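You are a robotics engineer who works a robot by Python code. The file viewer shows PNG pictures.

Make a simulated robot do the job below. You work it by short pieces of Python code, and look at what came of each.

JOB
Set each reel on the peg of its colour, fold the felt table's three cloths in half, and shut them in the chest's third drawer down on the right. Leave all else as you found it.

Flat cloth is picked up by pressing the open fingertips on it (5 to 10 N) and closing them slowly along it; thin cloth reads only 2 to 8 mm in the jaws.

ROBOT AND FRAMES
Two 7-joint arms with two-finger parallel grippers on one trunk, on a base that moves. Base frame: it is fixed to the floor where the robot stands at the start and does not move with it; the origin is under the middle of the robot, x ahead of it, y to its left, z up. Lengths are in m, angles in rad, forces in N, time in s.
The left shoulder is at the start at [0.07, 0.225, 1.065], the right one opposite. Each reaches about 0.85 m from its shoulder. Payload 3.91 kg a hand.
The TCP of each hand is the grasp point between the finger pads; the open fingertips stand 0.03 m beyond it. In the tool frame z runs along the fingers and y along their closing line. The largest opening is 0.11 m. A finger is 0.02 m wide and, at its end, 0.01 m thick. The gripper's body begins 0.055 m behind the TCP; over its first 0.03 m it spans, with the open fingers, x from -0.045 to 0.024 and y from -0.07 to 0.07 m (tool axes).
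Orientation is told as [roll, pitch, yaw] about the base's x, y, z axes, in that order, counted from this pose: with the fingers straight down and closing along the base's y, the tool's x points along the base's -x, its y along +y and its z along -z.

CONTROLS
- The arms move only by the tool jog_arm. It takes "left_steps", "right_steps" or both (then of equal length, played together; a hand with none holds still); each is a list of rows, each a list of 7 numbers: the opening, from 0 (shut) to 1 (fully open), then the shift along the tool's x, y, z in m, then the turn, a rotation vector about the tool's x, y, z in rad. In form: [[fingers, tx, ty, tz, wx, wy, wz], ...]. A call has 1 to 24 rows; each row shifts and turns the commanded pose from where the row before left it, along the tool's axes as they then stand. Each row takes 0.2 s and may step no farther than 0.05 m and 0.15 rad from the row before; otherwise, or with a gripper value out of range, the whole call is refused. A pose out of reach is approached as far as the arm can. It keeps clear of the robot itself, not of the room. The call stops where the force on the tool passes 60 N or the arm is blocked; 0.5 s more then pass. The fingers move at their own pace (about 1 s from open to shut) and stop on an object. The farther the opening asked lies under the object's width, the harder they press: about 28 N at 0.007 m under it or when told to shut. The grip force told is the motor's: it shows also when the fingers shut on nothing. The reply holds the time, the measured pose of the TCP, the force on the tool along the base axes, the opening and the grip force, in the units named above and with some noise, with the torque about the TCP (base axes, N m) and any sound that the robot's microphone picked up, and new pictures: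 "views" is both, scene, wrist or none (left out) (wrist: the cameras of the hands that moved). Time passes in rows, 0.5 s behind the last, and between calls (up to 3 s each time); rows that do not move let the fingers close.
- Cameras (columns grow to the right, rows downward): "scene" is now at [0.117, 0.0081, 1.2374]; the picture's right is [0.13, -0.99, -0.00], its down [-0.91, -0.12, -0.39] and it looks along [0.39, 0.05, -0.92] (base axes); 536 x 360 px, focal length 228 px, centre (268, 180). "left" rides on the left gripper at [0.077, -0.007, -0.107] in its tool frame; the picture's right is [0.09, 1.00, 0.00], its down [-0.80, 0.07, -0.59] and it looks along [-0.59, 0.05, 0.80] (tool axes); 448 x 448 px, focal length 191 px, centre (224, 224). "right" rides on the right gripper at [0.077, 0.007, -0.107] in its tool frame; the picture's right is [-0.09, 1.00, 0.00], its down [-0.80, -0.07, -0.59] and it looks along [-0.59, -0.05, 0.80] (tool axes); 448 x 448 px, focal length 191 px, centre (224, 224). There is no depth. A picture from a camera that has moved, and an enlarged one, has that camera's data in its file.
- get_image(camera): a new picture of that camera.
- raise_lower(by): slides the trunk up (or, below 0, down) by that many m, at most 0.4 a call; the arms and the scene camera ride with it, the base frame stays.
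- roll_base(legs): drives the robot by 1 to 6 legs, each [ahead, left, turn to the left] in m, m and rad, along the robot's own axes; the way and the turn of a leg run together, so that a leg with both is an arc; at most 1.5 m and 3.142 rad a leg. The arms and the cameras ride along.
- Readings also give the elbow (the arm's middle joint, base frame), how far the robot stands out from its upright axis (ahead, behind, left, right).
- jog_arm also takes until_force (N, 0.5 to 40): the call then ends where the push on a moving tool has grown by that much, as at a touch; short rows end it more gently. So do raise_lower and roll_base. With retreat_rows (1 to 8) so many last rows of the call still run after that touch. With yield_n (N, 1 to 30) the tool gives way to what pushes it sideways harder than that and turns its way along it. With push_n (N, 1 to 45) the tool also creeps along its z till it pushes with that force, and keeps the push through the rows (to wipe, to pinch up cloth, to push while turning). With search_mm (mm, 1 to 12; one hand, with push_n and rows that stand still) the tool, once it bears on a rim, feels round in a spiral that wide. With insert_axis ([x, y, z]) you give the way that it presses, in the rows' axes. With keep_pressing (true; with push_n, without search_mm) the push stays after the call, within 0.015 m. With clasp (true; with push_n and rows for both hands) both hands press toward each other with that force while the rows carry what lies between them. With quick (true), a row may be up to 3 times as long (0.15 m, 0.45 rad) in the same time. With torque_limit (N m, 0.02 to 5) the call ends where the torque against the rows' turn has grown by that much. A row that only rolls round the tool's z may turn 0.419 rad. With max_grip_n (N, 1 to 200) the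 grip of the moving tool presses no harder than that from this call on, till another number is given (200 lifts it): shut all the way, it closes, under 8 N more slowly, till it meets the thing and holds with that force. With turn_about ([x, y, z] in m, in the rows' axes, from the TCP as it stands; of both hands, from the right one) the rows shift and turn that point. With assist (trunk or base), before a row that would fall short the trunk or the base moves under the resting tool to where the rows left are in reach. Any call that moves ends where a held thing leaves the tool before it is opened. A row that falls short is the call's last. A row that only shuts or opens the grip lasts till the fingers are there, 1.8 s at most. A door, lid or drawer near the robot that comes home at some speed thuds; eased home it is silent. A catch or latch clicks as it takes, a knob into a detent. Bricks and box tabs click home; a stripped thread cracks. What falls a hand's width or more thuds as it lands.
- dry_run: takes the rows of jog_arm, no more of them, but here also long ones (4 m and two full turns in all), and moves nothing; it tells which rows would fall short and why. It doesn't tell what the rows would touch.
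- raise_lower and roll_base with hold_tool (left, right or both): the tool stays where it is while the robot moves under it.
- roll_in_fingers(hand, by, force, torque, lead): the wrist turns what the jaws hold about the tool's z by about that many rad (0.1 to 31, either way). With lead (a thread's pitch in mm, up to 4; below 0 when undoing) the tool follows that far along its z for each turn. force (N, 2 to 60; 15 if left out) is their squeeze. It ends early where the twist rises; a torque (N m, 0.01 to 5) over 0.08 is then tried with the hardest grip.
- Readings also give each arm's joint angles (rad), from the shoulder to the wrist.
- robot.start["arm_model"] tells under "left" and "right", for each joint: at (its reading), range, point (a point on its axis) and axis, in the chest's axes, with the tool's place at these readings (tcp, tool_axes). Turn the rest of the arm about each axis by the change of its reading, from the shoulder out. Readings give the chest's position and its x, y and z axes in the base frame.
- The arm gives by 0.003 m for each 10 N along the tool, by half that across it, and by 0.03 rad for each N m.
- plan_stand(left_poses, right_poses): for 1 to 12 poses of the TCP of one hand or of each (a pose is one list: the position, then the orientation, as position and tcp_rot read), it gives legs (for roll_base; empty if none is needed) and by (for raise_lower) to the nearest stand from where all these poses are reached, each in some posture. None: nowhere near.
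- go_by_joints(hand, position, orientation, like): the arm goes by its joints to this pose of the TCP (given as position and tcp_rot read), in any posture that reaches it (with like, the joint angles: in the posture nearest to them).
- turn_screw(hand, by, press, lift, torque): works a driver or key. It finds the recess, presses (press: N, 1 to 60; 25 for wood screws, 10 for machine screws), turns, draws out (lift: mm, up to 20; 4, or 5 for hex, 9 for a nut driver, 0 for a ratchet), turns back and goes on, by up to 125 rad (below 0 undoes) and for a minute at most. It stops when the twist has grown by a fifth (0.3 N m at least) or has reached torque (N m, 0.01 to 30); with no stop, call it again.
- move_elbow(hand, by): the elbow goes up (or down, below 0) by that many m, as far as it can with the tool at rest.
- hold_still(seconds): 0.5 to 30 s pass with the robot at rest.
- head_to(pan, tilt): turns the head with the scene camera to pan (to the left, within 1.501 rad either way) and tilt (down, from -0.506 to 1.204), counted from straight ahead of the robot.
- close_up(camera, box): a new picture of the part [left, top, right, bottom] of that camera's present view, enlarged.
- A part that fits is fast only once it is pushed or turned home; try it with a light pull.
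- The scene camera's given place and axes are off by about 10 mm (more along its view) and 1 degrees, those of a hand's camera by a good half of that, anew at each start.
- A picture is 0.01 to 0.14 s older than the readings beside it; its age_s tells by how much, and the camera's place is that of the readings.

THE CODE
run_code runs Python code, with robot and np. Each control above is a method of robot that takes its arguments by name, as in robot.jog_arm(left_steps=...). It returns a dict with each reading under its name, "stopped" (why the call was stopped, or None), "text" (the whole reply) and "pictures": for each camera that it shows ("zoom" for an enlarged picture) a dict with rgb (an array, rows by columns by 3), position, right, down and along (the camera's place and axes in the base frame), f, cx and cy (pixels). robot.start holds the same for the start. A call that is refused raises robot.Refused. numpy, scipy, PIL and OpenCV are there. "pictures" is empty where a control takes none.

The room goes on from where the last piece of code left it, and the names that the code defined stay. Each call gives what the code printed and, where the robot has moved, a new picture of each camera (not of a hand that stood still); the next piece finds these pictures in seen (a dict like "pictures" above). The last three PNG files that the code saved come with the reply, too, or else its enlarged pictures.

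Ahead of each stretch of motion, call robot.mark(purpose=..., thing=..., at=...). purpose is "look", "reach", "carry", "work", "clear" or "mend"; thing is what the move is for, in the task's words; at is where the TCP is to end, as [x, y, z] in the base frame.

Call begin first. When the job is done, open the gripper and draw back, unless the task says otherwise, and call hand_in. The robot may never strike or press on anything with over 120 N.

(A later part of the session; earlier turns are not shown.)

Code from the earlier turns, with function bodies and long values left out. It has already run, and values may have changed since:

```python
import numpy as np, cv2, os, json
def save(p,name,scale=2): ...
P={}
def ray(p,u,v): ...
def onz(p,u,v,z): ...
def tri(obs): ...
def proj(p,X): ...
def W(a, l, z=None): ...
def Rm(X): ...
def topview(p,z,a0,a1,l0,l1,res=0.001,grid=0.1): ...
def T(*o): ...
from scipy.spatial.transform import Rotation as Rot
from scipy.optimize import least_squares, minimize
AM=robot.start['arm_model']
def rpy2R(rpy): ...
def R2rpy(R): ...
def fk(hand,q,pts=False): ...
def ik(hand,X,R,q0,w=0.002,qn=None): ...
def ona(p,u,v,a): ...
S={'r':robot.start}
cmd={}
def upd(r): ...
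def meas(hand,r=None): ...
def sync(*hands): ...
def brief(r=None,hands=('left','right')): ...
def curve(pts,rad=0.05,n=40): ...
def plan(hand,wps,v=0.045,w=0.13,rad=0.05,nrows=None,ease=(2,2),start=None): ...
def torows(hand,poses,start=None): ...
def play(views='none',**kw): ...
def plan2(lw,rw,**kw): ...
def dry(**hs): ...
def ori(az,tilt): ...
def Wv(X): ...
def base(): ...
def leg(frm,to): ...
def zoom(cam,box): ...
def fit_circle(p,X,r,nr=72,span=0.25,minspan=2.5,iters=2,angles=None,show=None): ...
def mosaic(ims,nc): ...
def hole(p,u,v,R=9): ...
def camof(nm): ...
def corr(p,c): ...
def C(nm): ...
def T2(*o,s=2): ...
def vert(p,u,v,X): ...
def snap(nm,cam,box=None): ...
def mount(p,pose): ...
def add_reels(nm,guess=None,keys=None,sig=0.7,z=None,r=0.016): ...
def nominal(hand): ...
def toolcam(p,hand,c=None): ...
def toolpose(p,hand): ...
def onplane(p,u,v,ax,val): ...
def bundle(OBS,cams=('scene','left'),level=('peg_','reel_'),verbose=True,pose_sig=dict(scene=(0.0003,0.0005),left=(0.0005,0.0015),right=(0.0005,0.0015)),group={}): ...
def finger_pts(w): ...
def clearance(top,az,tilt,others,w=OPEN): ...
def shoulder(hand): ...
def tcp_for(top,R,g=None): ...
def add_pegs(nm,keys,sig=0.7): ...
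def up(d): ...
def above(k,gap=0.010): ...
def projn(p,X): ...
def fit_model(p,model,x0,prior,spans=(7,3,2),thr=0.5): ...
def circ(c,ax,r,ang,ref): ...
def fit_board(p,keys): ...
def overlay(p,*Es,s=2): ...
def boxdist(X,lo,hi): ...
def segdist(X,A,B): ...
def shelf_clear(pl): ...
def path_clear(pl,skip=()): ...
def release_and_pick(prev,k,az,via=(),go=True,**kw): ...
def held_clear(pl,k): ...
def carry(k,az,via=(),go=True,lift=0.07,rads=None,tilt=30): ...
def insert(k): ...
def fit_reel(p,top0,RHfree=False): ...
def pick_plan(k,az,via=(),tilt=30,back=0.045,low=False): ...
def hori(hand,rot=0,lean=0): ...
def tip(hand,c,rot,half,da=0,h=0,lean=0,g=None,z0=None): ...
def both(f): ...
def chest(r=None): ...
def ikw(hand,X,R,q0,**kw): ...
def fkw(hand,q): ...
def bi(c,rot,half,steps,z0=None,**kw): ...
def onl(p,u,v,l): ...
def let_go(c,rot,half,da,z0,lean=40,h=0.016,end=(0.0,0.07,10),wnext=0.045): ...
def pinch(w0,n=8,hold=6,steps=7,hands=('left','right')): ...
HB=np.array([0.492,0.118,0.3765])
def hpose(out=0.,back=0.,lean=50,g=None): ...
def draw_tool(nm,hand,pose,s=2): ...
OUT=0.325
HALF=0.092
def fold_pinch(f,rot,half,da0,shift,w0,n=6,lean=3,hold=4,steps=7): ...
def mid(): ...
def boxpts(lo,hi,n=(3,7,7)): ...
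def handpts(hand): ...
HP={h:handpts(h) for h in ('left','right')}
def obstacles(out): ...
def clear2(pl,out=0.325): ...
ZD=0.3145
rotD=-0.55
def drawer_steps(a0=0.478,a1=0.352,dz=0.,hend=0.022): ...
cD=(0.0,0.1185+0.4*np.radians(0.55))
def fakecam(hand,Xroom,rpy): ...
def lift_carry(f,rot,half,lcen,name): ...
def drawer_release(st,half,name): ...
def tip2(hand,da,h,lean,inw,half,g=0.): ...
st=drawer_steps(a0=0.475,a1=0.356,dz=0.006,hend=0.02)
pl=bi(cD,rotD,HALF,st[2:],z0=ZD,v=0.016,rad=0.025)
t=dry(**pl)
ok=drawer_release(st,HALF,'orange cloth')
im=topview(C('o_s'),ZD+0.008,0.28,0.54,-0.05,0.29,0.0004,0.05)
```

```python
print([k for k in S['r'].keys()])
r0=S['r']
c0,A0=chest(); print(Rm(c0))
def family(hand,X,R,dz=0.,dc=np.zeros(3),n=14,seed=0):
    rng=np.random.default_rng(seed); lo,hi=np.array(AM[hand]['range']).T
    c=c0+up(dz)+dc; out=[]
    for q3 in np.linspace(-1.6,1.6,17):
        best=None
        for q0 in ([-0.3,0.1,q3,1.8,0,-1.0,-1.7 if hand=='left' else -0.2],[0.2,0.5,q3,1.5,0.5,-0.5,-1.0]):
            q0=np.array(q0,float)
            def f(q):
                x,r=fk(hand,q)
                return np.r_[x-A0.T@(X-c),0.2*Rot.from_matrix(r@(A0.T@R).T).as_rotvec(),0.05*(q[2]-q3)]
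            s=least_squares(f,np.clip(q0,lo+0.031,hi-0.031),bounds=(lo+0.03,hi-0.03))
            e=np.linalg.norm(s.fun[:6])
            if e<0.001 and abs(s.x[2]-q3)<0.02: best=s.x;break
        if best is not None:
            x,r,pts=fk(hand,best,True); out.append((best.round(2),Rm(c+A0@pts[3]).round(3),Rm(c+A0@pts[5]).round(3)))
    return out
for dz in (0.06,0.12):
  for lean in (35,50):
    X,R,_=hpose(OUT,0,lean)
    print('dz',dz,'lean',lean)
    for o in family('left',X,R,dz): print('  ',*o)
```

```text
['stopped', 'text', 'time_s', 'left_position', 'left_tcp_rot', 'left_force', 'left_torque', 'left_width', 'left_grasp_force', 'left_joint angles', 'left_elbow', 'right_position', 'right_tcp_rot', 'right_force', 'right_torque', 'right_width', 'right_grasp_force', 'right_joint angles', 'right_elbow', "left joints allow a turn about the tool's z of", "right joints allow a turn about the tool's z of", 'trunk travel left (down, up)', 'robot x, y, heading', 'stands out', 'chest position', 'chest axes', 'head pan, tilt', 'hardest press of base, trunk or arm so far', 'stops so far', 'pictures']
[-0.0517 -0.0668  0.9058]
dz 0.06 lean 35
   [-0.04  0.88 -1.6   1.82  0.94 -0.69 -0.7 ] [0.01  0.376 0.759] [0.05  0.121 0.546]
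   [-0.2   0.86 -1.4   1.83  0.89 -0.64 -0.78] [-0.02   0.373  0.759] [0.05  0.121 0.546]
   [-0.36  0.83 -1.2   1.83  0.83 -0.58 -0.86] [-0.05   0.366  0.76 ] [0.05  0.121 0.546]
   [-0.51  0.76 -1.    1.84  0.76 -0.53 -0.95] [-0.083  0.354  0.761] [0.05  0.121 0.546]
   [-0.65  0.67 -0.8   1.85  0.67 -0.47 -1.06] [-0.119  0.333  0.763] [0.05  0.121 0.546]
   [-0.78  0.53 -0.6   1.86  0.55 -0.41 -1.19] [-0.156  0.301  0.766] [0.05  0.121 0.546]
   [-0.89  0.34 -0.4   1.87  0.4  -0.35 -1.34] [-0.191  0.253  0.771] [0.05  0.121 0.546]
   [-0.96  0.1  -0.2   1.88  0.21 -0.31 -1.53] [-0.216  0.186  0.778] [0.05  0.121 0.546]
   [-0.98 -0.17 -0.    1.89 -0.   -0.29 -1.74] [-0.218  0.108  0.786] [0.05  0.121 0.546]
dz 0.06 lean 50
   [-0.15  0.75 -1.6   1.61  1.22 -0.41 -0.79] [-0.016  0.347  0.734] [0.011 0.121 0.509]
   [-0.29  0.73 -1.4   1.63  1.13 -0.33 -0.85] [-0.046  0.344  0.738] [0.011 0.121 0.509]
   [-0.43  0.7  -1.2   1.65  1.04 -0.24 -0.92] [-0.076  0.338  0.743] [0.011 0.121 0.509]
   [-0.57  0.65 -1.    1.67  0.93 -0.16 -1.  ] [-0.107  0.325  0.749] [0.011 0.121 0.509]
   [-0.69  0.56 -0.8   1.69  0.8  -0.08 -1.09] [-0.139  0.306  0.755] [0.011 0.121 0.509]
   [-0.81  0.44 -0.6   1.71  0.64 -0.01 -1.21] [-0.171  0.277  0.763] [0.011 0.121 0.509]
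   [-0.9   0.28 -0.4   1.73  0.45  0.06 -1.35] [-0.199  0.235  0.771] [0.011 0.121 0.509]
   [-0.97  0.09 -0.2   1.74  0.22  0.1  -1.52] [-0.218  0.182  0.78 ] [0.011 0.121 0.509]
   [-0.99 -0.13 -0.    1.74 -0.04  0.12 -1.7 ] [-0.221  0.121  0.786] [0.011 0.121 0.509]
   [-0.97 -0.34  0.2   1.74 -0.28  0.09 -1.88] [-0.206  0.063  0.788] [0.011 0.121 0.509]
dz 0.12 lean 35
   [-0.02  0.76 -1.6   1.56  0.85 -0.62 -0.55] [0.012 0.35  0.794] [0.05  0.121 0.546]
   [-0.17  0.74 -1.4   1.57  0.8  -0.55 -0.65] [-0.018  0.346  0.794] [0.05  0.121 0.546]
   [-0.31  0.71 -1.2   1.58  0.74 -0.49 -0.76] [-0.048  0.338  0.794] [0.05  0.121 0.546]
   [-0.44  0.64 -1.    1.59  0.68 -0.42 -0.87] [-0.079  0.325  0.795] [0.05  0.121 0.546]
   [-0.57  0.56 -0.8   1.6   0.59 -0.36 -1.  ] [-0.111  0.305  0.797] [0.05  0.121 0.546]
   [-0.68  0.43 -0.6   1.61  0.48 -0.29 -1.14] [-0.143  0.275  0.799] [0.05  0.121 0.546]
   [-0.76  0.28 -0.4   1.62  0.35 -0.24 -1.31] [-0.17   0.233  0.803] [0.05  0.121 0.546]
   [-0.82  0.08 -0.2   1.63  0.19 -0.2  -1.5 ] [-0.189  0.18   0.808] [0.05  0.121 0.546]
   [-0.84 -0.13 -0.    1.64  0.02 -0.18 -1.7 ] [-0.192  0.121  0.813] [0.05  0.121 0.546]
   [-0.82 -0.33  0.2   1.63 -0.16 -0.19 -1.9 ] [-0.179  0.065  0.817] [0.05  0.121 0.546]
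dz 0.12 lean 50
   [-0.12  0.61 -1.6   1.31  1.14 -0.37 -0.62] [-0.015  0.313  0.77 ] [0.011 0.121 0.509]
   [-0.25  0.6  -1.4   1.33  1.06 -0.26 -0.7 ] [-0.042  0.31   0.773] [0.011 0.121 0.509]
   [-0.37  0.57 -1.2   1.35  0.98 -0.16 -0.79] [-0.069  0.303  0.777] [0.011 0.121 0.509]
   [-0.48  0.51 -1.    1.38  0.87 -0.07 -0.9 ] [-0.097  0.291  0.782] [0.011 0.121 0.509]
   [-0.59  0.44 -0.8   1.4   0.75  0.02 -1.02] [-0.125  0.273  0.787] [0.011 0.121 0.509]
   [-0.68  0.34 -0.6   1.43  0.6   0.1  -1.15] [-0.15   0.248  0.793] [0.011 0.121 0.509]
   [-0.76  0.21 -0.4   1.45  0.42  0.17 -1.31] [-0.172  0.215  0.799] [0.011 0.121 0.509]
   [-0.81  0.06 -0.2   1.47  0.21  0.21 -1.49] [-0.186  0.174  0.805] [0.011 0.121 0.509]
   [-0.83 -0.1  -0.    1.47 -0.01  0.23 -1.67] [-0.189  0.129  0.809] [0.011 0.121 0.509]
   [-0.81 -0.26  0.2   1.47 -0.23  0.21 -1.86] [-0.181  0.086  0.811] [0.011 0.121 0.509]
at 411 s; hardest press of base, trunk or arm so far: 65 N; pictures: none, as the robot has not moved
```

```python
pl={h:[(cmd[h][0]+up(z),cmd[h][1],0.3) for z in np.linspace(0,0.14,15)] for h in ('left','right')}
print(clear2(pl))
print({k:(v.min(0).round(3),v.max(0).round(3)) for k,v in HP['left'].items()})
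for out,lean in ((OUT,50),(0.15,50),(0,50),(0,55)):
    X,R,_=hpose(out,0,lean); print(out,lean)
    for o in family('left',X,R,0.14)[::2]: print('  ',*o)
```

```text
[(0.036, ('body', 'h2')), (0.046, ('body', 'wallL')), (0.047, ('body', 'wallR')), (0.047, ('finger', 'wallL'))]
{'body': (array([-0.024, -0.06 , -0.115]), array([ 0.024,  0.06 , -0.055])), 'bump': (array([-0.045, -0.02 , -0.09 ]), array([-0.024,  0.02 , -0.055])), 'cam': (array([ 0.07 , -0.023, -0.137]), array([ 0.109,  0.008, -0.101])), 'neck': (array([-0.039, -0.04 , -0.225]), array([ 0.04 ,  0.04 , -0.115])), 'finger': (array([-0.01 , -0.03 , -0.055]), array([0.01, 0.03, 0.  ]))}
0.325 50
   [-0.12  0.55 -1.6   1.2   1.12 -0.34 -0.56] [-0.014  0.298  0.782] [0.011 0.121 0.509]
   [-0.34  0.51 -1.2   1.24  0.96 -0.13 -0.75] [-0.066  0.289  0.788] [0.011 0.121 0.509]
   [-0.55  0.4  -0.8   1.3   0.74  0.06 -0.99] [-0.118  0.261  0.797] [0.011 0.121 0.509]
   [-0.71  0.19 -0.4   1.35  0.41  0.21 -1.29] [-0.161  0.208  0.808] [0.011 0.121 0.509]
   [-0.77 -0.09 -0.    1.37 -0.01  0.27 -1.66] [-0.177  0.132  0.817] [0.011 0.121 0.509]
   [-0.71 -0.36  0.4   1.35 -0.41  0.21 -2.02] [-0.153  0.059  0.819] [0.011 0.121 0.509]
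0.15 50
   [ 0.23  0.54 -1.6   1.14  0.76 -0.47 -0.37] [0.078 0.295 0.785] [0.186 0.12  0.509]
   [ 0.01  0.5  -1.2   1.16  0.67 -0.3  -0.64] [0.029 0.284 0.773] [0.186 0.12  0.509]
   [-0.18  0.37 -0.8   1.18  0.53 -0.15 -0.93] [-0.019  0.254  0.763] [0.186 0.12  0.509]
   [-0.32  0.17 -0.4   1.21  0.31 -0.03 -1.27] [-0.058  0.202  0.758] [0.186 0.12  0.509]
   [-0.37 -0.09 -0.    1.23  0.03  0.02 -1.65] [-0.073  0.132  0.76 ] [0.186 0.12  0.509]
   [-0.32 -0.34  0.4   1.22 -0.25 -0.02 -2.03] [-0.055  0.065  0.769] [0.186 0.12  0.509]
0 50
   [ 0.5   0.34 -1.6   0.74  0.41 -0.38 -0.13] [0.156 0.239 0.791] [0.336 0.119 0.509]
   [ 0.35  0.3  -1.2   0.74  0.39 -0.25 -0.49] [0.125 0.229 0.774] [0.336 0.119 0.509]
   [ 0.23  0.22 -0.8   0.76  0.32 -0.14 -0.85] [0.097 0.208 0.76 ] [0.336 0.119 0.509]
   [ 0.14  0.09 -0.4   0.78  0.2  -0.06 -1.23] [0.076 0.176 0.751] [0.336 0.119 0.509]
   [ 0.11 -0.07 -0.    0.79  0.05 -0.02 -1.62] [0.068 0.136 0.75 ] [0.336 0.119 0.509]
   [ 0.14 -0.23  0.4   0.79 -0.11 -0.03 -2.01] [0.075 0.097 0.757] [0.336 0.119 0.509]
   [ 0.23 -0.35  0.8   0.77 -0.24 -0.08 -2.38] [0.094 0.067 0.77 ] [0.336 0.119 0.509]
0 55
   [ 0.46  0.28 -1.6   0.62  0.54 -0.31 -0.15] [0.147 0.22  0.782] [0.325 0.119 0.495]
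   [ 0.34  0.24 -1.2   0.64  0.5  -0.15 -0.49] [0.121 0.211 0.769] [0.325 0.119 0.495]
   [ 0.23  0.17 -0.8   0.67  0.4  -0.02 -0.85] [0.098 0.195 0.758] [0.325 0.119 0.495]
   [ 0.15  0.07 -0.4   0.7   0.24  0.08 -1.22] [0.079 0.169 0.752] [0.325 0.119 0.495]
   [ 0.12 -0.07 -0.    0.72  0.05  0.12 -1.62] [0.071 0.137 0.751] [0.325 0.119 0.495]
   [ 0.14 -0.2   0.4   0.71 -0.16  0.11 -2.01] [0.077 0.105 0.756] [0.325 0.119 0.495]
   [ 0.23 -0.31  0.8   0.69 -0.33  0.04 -2.38] [0.095 0.08  0.766] [0.325 0.119 0.495]
   [ 0.34 -0.37  1.2   0.65 -0.45 -0.07 -2.72] [0.118 0.066 0.778] [0.325 0.119 0.495]
at 411 s; hardest press of base, trunk or arm so far: 65 N; pictures: none, as the robot has not moved
```

```python
robot.mark(purpose='clear',thing='orange cloth',at=list(cmd['left'][0]+up(0.13)))
r=upd(robot.raise_lower(by=0.13)); sync(); brief()
_obst=obstacles
def obstacles(out):
    o=_obst(out); o['h3']=((0.487-out,0.034,0.372),(0.499-out,0.203,0.384)); return o
gH=0.035/0.11
lw=[(W(0.19,0.145,0.535),hori('left',-0.4,35),gH),(W(0.112,0.12,0.47),hori('left',-0.4,47),gH),hpose(OUT,0.045,50,gH)]
rw=[(W(0.36,-0.10,0.585),hori('right',0,10),0.6),(W(0.27,-0.29,0.62),hori('right',0,10),1.0)]
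pl=plan2(lw,rw,v=0.035,rad=0.05); print(len(pl['left']),clear2(pl),dry(**pl))
for X,R,g in pl['left']: print(Rm(X).round(3))
```

```text
t 412.9 stopped: None base [-0.0725, -0.0464, -0.306] chest z 1.0354
  left room [0.4015 0.2116 0.5574] rpy [0.178, 0.0, -1.878] F [1.3, -1.8, -1.6] w 0.03 g 0.1 err [0. 0. 0.] [0. 0. 0.]
     q [-0.084, -0.047, 0.197, 1.749, -0.065, -1.48, -1.712] elbow [0.0106 0.1465 0.735 ]
  right room [0.3996 0.026  0.5571] rpy [-0.176, 0.004, 1.267] F [-0.6, -2.0, 1.7] w 0.0302 g 0.1 err [0. 0. 0.] [0. 0. 0.]
     q [0.398, -0.119, -0.794, 1.223, -0.586, -1.44, -0.19] elbow [ 0.1416 -0.2443  0.7681]
  > hardest press of base, trunk or arm so far: 65 N
  > stops so far: 1
13 [(0.052, ('finger', 'panel')), (0.059, ('finger', 'h3')), (0.06, ('finger', 'h2')), (0.065, ('body', 'h2'))] every row is in reach
[0.391 0.208 0.556]
[0.369 0.201 0.554]
[0.337 0.191 0.551]
[0.305 0.181 0.547]
[0.273 0.171 0.544]
[0.241 0.161 0.54 ]
[0.209 0.151 0.534]
[0.179 0.141 0.522]
[0.152 0.133 0.503]
[0.129 0.125 0.48 ]
[0.116 0.12  0.45 ]
[0.12  0.12  0.427]
[0.122 0.121 0.416]
at 413 s; hardest press of base, trunk or arm so far: 65 N; pictures: scene, right, left
```

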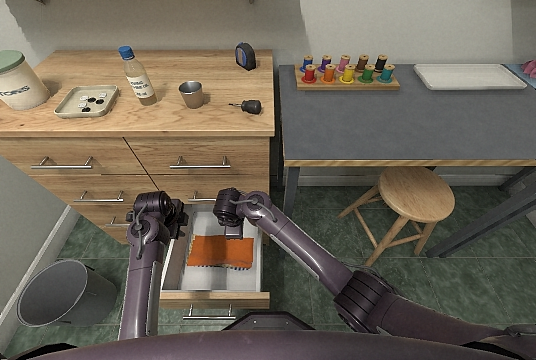

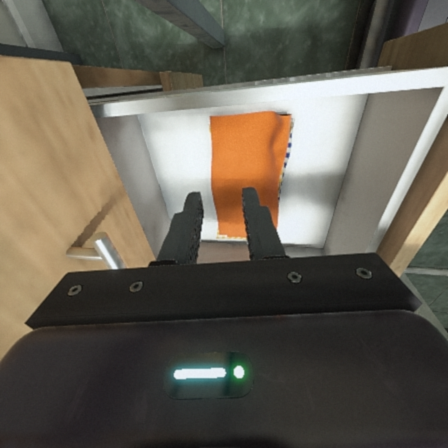

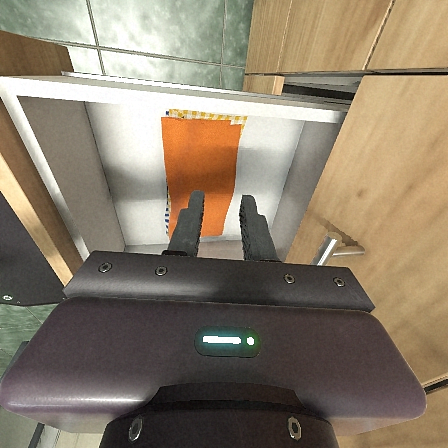

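```python
snap('o_r','right',[190,95,310,215]); snap('o_l','left',[145,90,265,210]); snap('o_s','scene',[175,220,270,284])
save(mosaic([P['o_l']['rgb'],P['o_r']['rgb']],2),'a.png',1.5); save(P['o_s'],'b.png',1.6)
```

```text
at 413 s; hardest press of base, trunk or arm so far: 65 N; pictures: a.png, b.png
```

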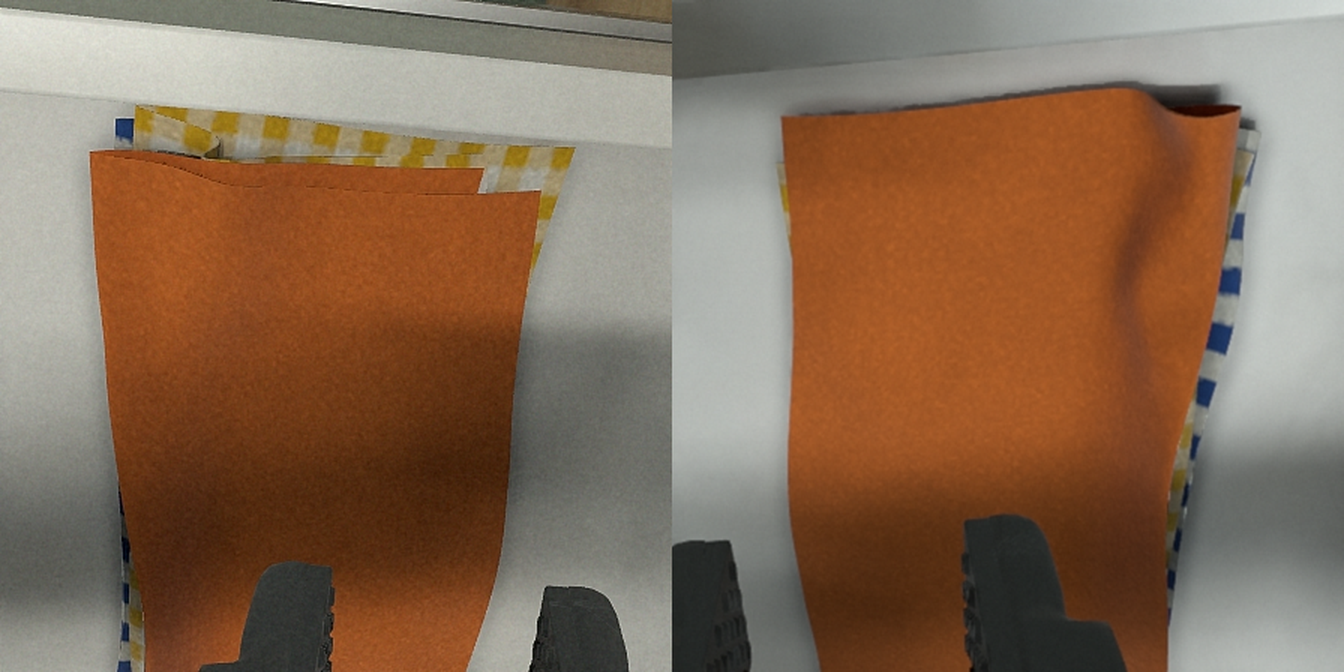

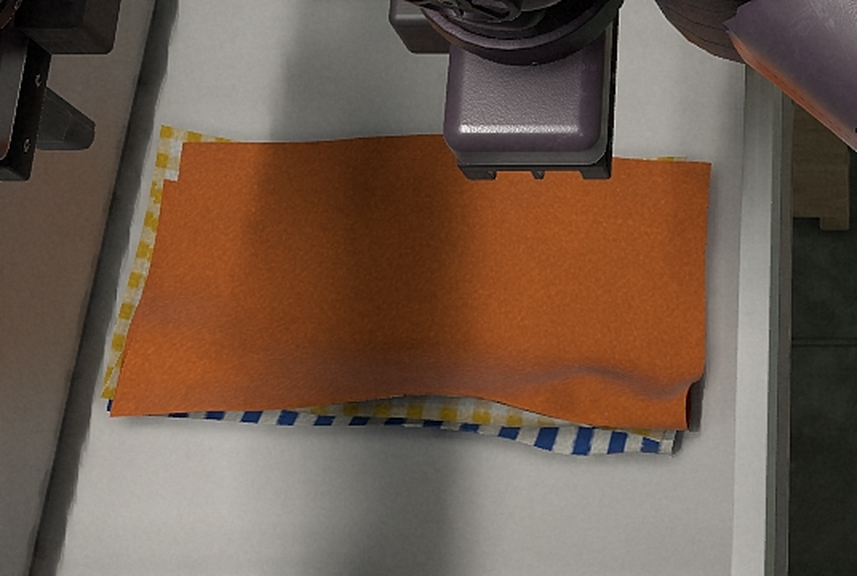

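```python
lw=[(W(0.20,0.145,0.532),hori('left',-0.4,35),gH),(W(0.135,0.125,0.488),hori('left',-0.4,45),gH)]
pl=plan2(lw,rw,v=0.035,rad=0.05); print(len(pl['left']),clear2(pl)); t=dry(**pl); print(t)
robot.mark(purpose='reach',thing="handle of the chest's third drawer down on the right",at=list(hpose(OUT,0,50)[0]))
if 'every row' in t:
    r=play(**pl); brief()
snap('h_l','left'); snap('h_s','scene',[160,260,290,347])
save(P['h_s'],'b.png',1.5)
```

```text
12 [(0.047, ('finger', 'panel')), (0.061, ('finger', 'h2')), (0.065, ('body', 'h2')), (0.073, ('body', 'h1'))]
every row is in reach
t 417.1 stopped: None base [-0.0725, -0.0464, -0.306] chest z 1.0356
  left room [0.1353 0.1244 0.4889] rpy [0.784, 0.003, -1.875] F [1.2, 0.5, -3.2] w 0.036 g 0.1 err [ 0.2 -0.7  0.9] [ 0.003  0.    -0.001]
     q [-1.124, -0.155, 0.007, 1.922, -0.054, -0.019, -1.716] elbow [-0.2423  0.112   0.89  ]
  right room [ 0.2694 -0.2894  0.6188] rpy [-0.169, -0.007, 1.274] F [0.2, -1.0, -0.6] w 0.1099 g 0.1 err [-0.4  0.8 -1.2] [ 0.008  0.003 -0.   ]
     q [-0.494, -0.15, 0.168, 2.253, -0.578, -1.58, -1.222] elbow [-0.1094 -0.251   0.765 ]
  > left joints allow a turn about the tool's z of: [1.92, -0.175]
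  > right joints allow a turn about the tool's z of: [5.236, 0.0]
  > hardest press of base, trunk or arm so far: 65 N
  > stops so far: 1
at 417 s; hardest press of base, trunk or arm so far: 65 N; pictures: scene, right, left, b.png
```

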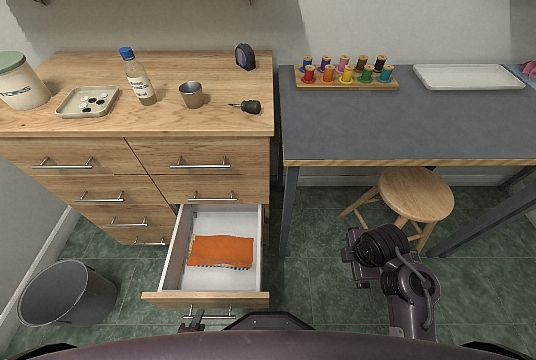

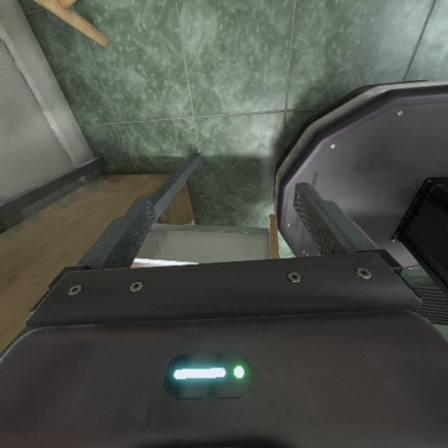

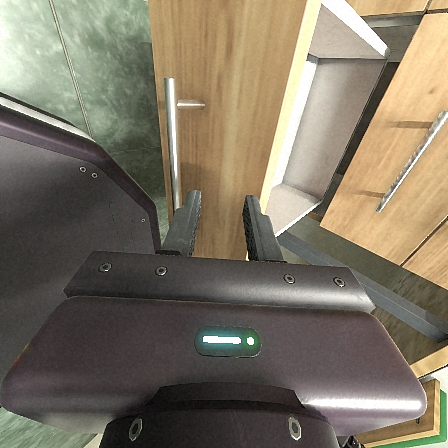

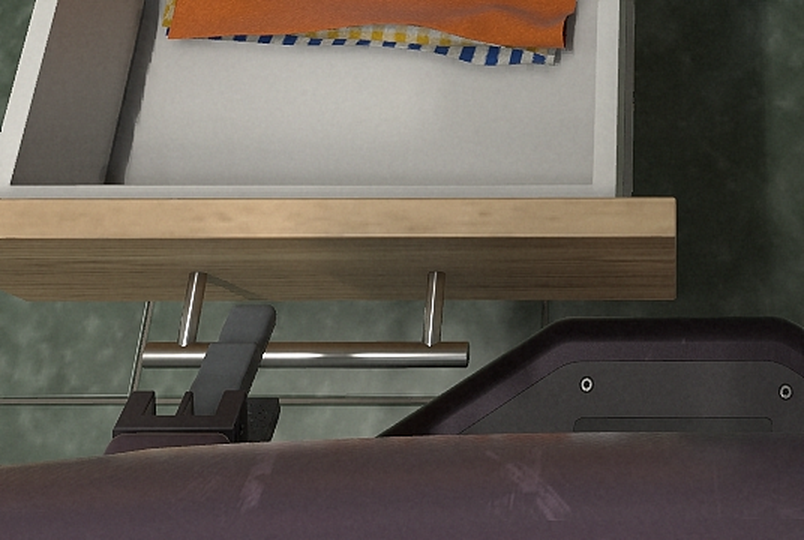

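```python
snap('h_l','left',[130,60,270,200])
p=C('h_l'); im=P['h_l']['rgb'].copy()
for l in (0.205,0.17,0.12):
    u,v=proj(p,W(0.168,l,0.3777)); cv2.drawMarker(im,(int(round(u)),int(round(v))),(255,0,0),cv2.MARKER_CROSS,12,1); print(u,v)
save(im,'a.png',1.6)
p=C('h_s'); print([Rm(onz(p,u/1.5,v/1.5,0.3777)).round(4) for u,v in ((143,354),(469,354))])
```

```text
124.16702130551556 56.31526030640998
133.33100498302016 197.5777432194741
143.38469480105434 352.5550146892582
[array([0.1693, 0.206 , 0.3777]), array([0.1675, 0.0364, 0.3777])]
at 417 s; hardest press of base, trunk or arm so far: 65 N; pictures: a.png
```

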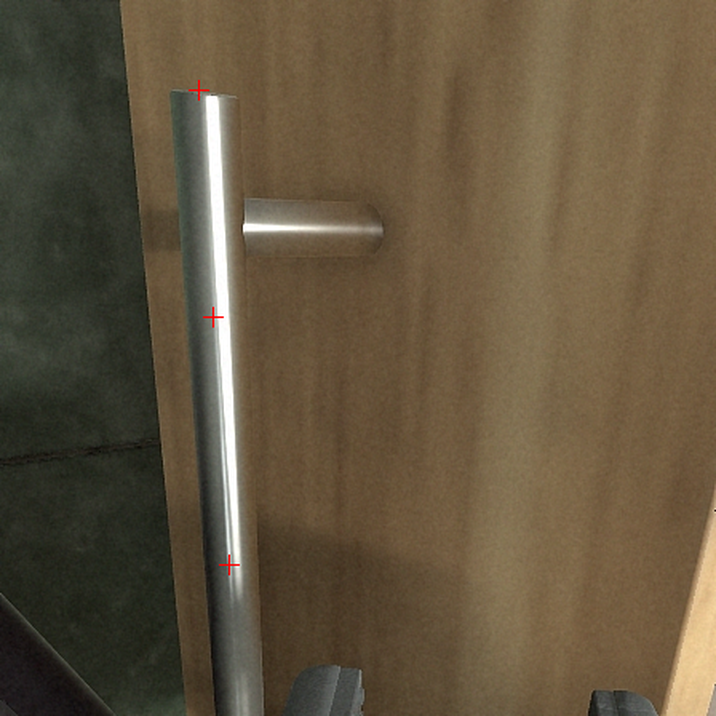

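```python
pl=dict(left=plan('left',[hpose(OUT,0.045,50,gH),hpose(OUT,0,50,gH)],v=0.022,rad=0.025)); print(len(pl['left']),clear2(pl)); t=dry(**pl); print(t)
if 'every row' in t:
    r=play(**pl); brief()
    if not r['stopped']:
        r=play(left=[hpose(OUT,0,50,0.)]); brief()
```

```text
8 [(0.026, ('finger', 'h3')), (0.03, ('finger', 'panel')), (0.048, ('finger', 'wallF')), (0.053, ('body', 'panel'))]
every row is in reach
t 419.1 stopped: None base [-0.0725, -0.0464, -0.306] chest z 1.0359
  left room [0.156  0.1194 0.3882] rpy [0.867, 0.004, -1.873] F [-0.7, -0.3, -2.3] w 0.036 g 0.0 err [-0.8 -0.7  0.9] [0.006 0.004 0.001]
     q [-0.803, -0.129, 0.04, 1.429, -0.051, 0.241, -1.71] elbow [-0.183   0.1197  0.815 ]
  right room [ 0.2694 -0.2894  0.6187] rpy [-0.169, -0.007, 1.274] F [-0.3, -1.5, -0.8] w 0.1099 g 0.1 err [-0.4  0.8 -1.3] [ 0.008  0.003 -0.   ]
     q [-0.494, -0.15, 0.168, 2.253, -0.578, -1.58, -1.223] elbow [-0.1094 -0.251   0.765 ]
  > left joints allow a turn about the tool's z of: [2.443, -0.175]
  > hardest press of base, trunk or arm so far: 65 N
  > stops so far: 1
t 420.1 stopped: None base [-0.0725, -0.0464, -0.306] chest z 1.0359
  left room [0.1559 0.1194 0.3886] rpy [0.866, 0.004, -1.873] F [-1.0, -0.1, -2.1] w 0.0118 g 28.1 err [-0.9 -0.7  1.3] [0.006 0.005 0.001]
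     q [-0.805, -0.129, 0.04, 1.433, -0.051, 0.237, -1.71] elbow [-0.184   0.1194  0.815 ]
  right room [ 0.2694 -0.2895  0.6187] rpy [-0.169, -0.007, 1.274] F [-0.2, -1.6, -0.8] w 0.1099 g 0.1 err [-0.4  0.7 -1.3] [ 0.008  0.003 -0.   ]
     q [-0.494, -0.15, 0.168, 2.253, -0.578, -1.58, -1.223] elbow [-0.1094 -0.251   0.765 ]
  > left joints allow a turn about the tool's z of: [2.443, -0.175]
  > hardest press of base, trunk or arm so far: 65 N
  > stops so far: 1
at 420 s; hardest press of base, trunk or arm so far: 65 N; pictures: scene, left
```

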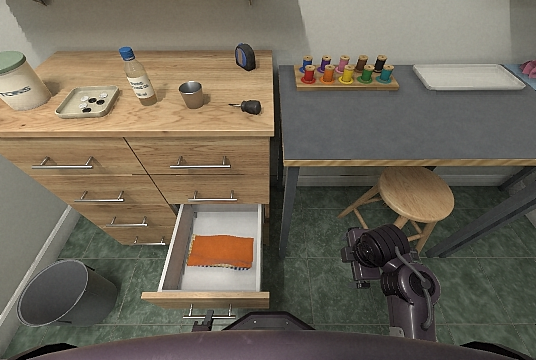

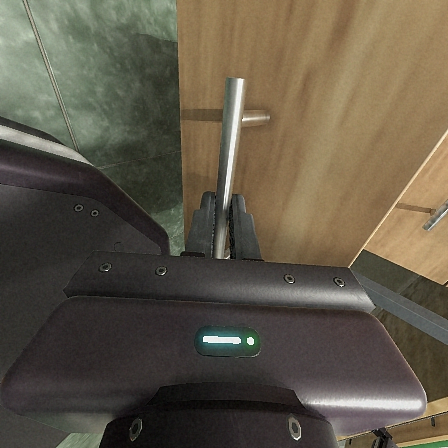

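```python
pl=dict(left=plan('left',[hpose(0.015,0,50,0.)],v=0.018,ease=(4,4))); print(len(pl['left'])); t=dry(**pl); print(t)
robot.mark(purpose='work',thing="the chest's third drawer down on the right",at=list(hpose(0,0,50)[0]))
if 'every row' in t:
    r=play(**pl); brief(); print(r['text'][:400])
```

```text
22
every row is in reach
t 424.8 stopped: None base [-0.0725, -0.0464, -0.306] chest z 1.0357
  left room [0.4631 0.1168 0.3886] rpy [0.867, 0.003, -1.873] F [-10.0, 1.6, 3.1] w 0.0118 g 28.1 err [-3.7 -0.3  1.3] [0.005 0.005 0.001]
     q [0.0, -0.11, 0.063, 0.953, 0.026, -0.08, -1.698] elbow [0.0363 0.124  0.738 ]
  right room [ 0.2695 -0.2895  0.6187] rpy [-0.169, -0.007, 1.274] F [0.1, -2.0, -0.5] w 0.1099 g 0.0 err [-0.3  0.6 -1.3] [ 0.008  0.003 -0.   ]
     q [-0.494, -0.15, 0.168, 2.255, -0.578, -1.58, -1.223] elbow [-0.1094 -0.251   0.765 ]
  > left joints allow a turn about the tool's z of: [3.665, -0.175]
  > hardest press of base, trunk or arm so far: 65 N
  > stops so far: 1
time_s: 424.8
left_position: [0.477, -0.0237, 0.3886]
left_tcp_rot: [0.867, 0.003, -1.873]
left_force: [-10.0, 1.6, 3.1]
left_torque: [0.04, -0.35, 0.07]
left_width: 0.0118
left_grasp_force: 28.1
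left_joint angles: [0.0, -0.11, 0.063, 0.953, 0.026, -0.08, -1.698]
left_elbow: [0.071, 0.108, 0.738]
right_position: [0.1731, -0.3557, 0.6187]
right_tcp_rot: [-0.169, -0.007, 1.274]
right_force: [0.1, -2
at 425 s; hardest press of base, trunk or arm so far: 65 N; pictures: scene, left
```

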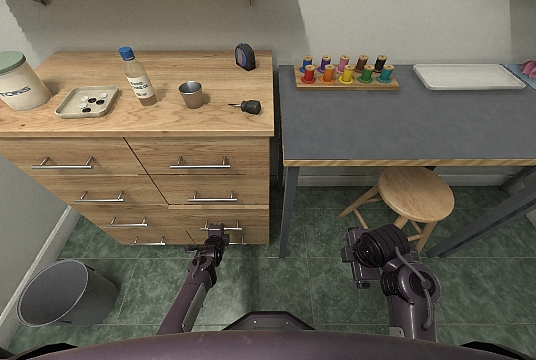

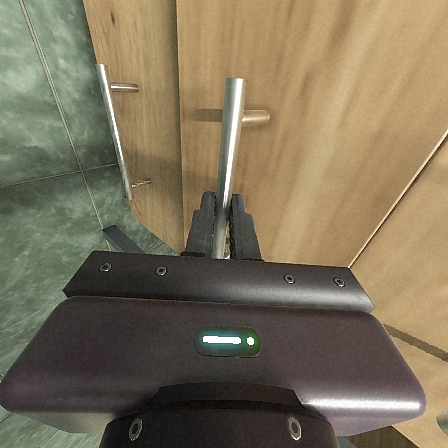

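```python
outs=list(np.arange(0.012,0.0,-0.003))+[0.001,-0.001,-0.003,-0.005,-0.007,-0.009]
rows=[hpose(o,0,50,0.) for o in outs]
r=play(left=rows,until_force=8); brief(); print([l for l in r['text'].split('\n') if 'sound' in l.lower() or 'heard' in l.lower()])
snap('h_s','scene',[140,170,290,270]); save(P['h_s'],'b.png',1.5)
```

```text
t 427.2 stopped: stopped in row 10 (left hand): the force on the tool changed by as much as was asked; the commanded pose now lies on the row's line, as far along as the tool got base [-0.0723, -0.0465, -0.306] chest z 1.0357
  left room [0.4815 0.1167 0.3885] rpy [0.866, 0.003, -1.873] F [-5.0, 0.8, 1.6] w 0.0118 g 27.9 err [0. 0. 0.] [0. 0. 0.]
     q [0.065, -0.103, 0.059, 0.885, 0.031, -0.077, -1.689] elbow [0.0563 0.127  0.739 ]
  right room [ 0.2697 -0.2897  0.6187] rpy [-0.169, -0.007, 1.274] F [0.1, -1.7, -0.7] w 0.1099 g 0.0 err [-0.2  0.4 -1.3] [ 0.008  0.003 -0.   ]
     q [-0.496, -0.15, 0.168, 2.255, -0.578, -1.58, -1.223] elbow [-0.1094 -0.251   0.765 ]
  > left joints allow a turn about the tool's z of: [3.84, -0.349]
  > heard: click
  > hardest press of base, trunk or arm so far: 65 N
  > stops so far: 1
  > stopped in row 10 (left hand): the force on the tool changed by as much as was asked; the commanded pose now lies on the row's line, as far along as the tool got
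['heard: click']
at 427 s; hardest press of base, trunk or arm so far: 65 N; pictures: scene, left, b.png
```

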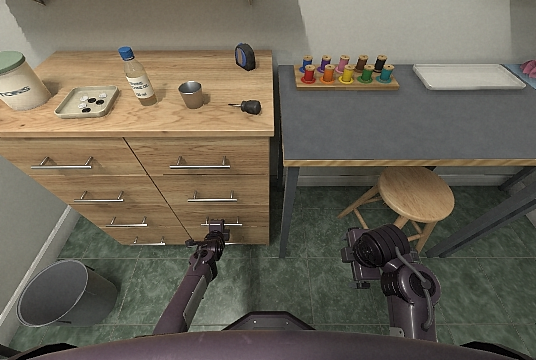

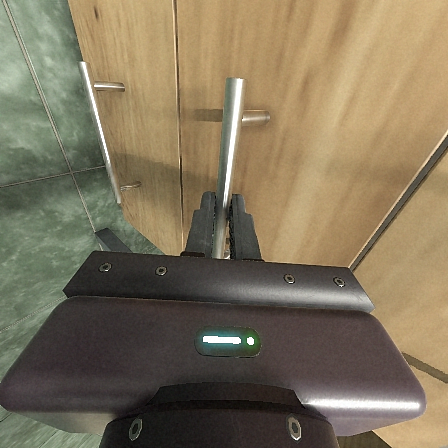

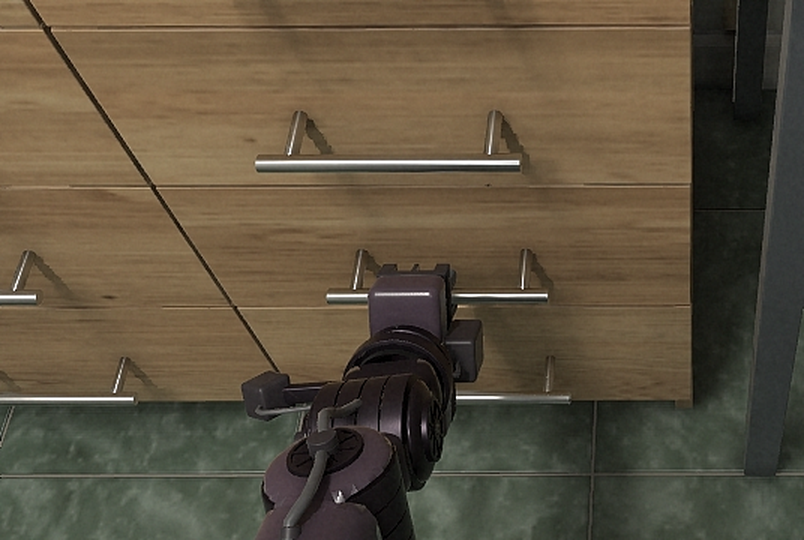

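```python
X0,R0_=cmd['left']
end=W(0.32,0.13,0.53)
robot.mark(purpose='clear',thing="handle of the chest's third drawer down on the right",at=list(end))
r=play(left=[(X0,R0_,gH)]); print(r['left_width'],r['left_force'],r['stopped'])
pl=dict(left=plan('left',[(X0-0.055*R0_[:,2],R0_,gH),(end,hori('left',-0.4,38),1.0)],v=0.03,rad=0.03)); print(len(pl['left']),clear2(pl,0.0)); t=dry(**pl); print(t)
if 'every row' in t:
    r=play(**pl); brief()
snap('f_s','scene',[60,130,290,270]); save(P['f_s'],'a.png',1.6)
snap('f_r','scene',[285,45,405,95]); save(P['f_r'],'b.png',1.8)
```

```text
0.0348 [-1.4, 1.0, -1.5] None
10 [(0.032, ('finger', 'h3')), (0.037, ('finger', 'panel')), (0.055, ('finger', 'wallF')), (0.059, ('body', 'front2'))]
every row is in reach
t 430.8 stopped: None base [-0.0725, -0.0464, -0.306] chest z 1.0358
  left room [0.3194 0.1313 0.5283] rpy [0.663, -0.003, -1.873] F [1.2, 2.3, -2.8] w 0.1099 g 0.2 err [-0.2  1.4 -1.7] [-0.003  0.001  0.001]
     q [-0.63, -0.082, -0.037, 1.963, 0.072, -0.667, -1.681] elbow [-0.1428  0.132   0.783 ]
  right room [ 0.2697 -0.2895  0.6186] rpy [-0.169, -0.007, 1.274] F [0.6, -1.9, -0.8] w 0.1099 g 0.1 err [-0.1  0.6 -1.4] [ 0.008  0.003 -0.   ]
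     q [-0.494, -0.15, 0.168, 2.253, -0.578, -1.58, -1.223] elbow [-0.1094 -0.251   0.765 ]
  > left joints allow a turn about the tool's z of: [3.316, 0.0]
  > hardest press of base, trunk or arm so far: 65 N
  > stops so far: 1
at 431 s; hardest press of base, trunk or arm so far: 65 N; pictures: scene, left, a.png, b.png
```

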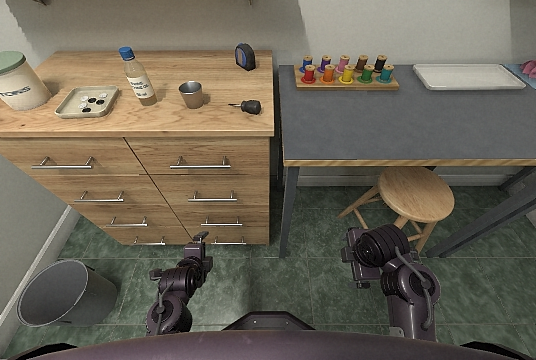

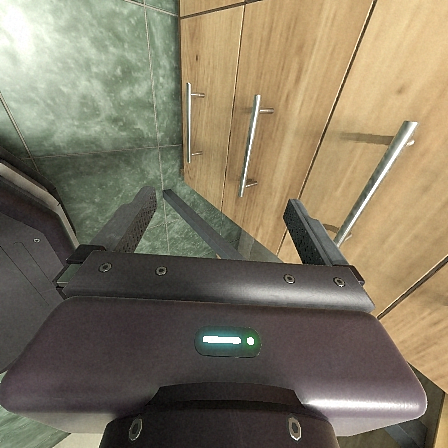

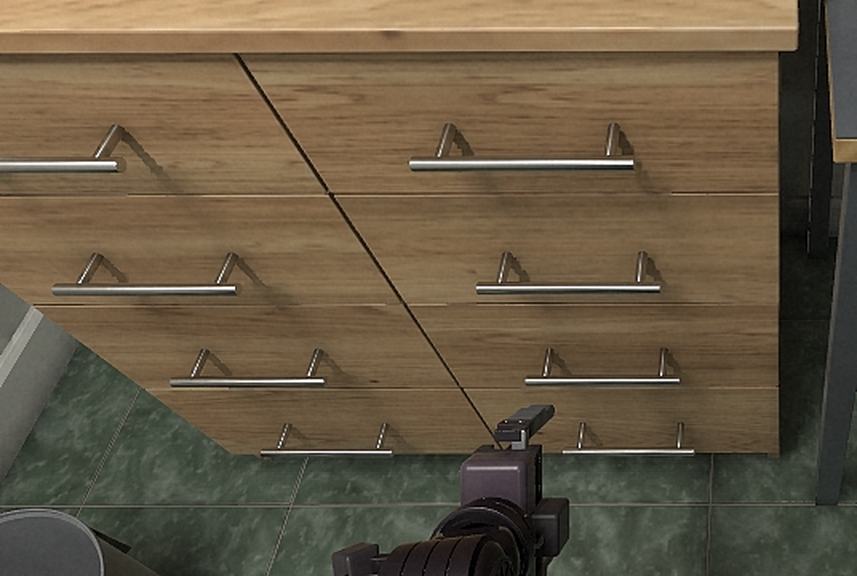

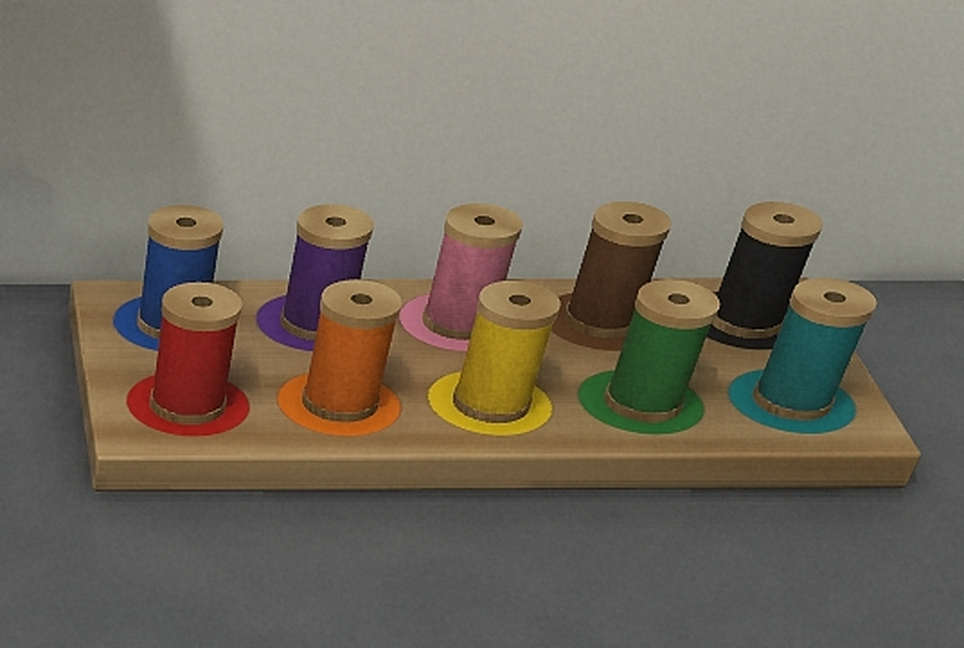

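Request:
hand_in()

```text
Handed in.
```

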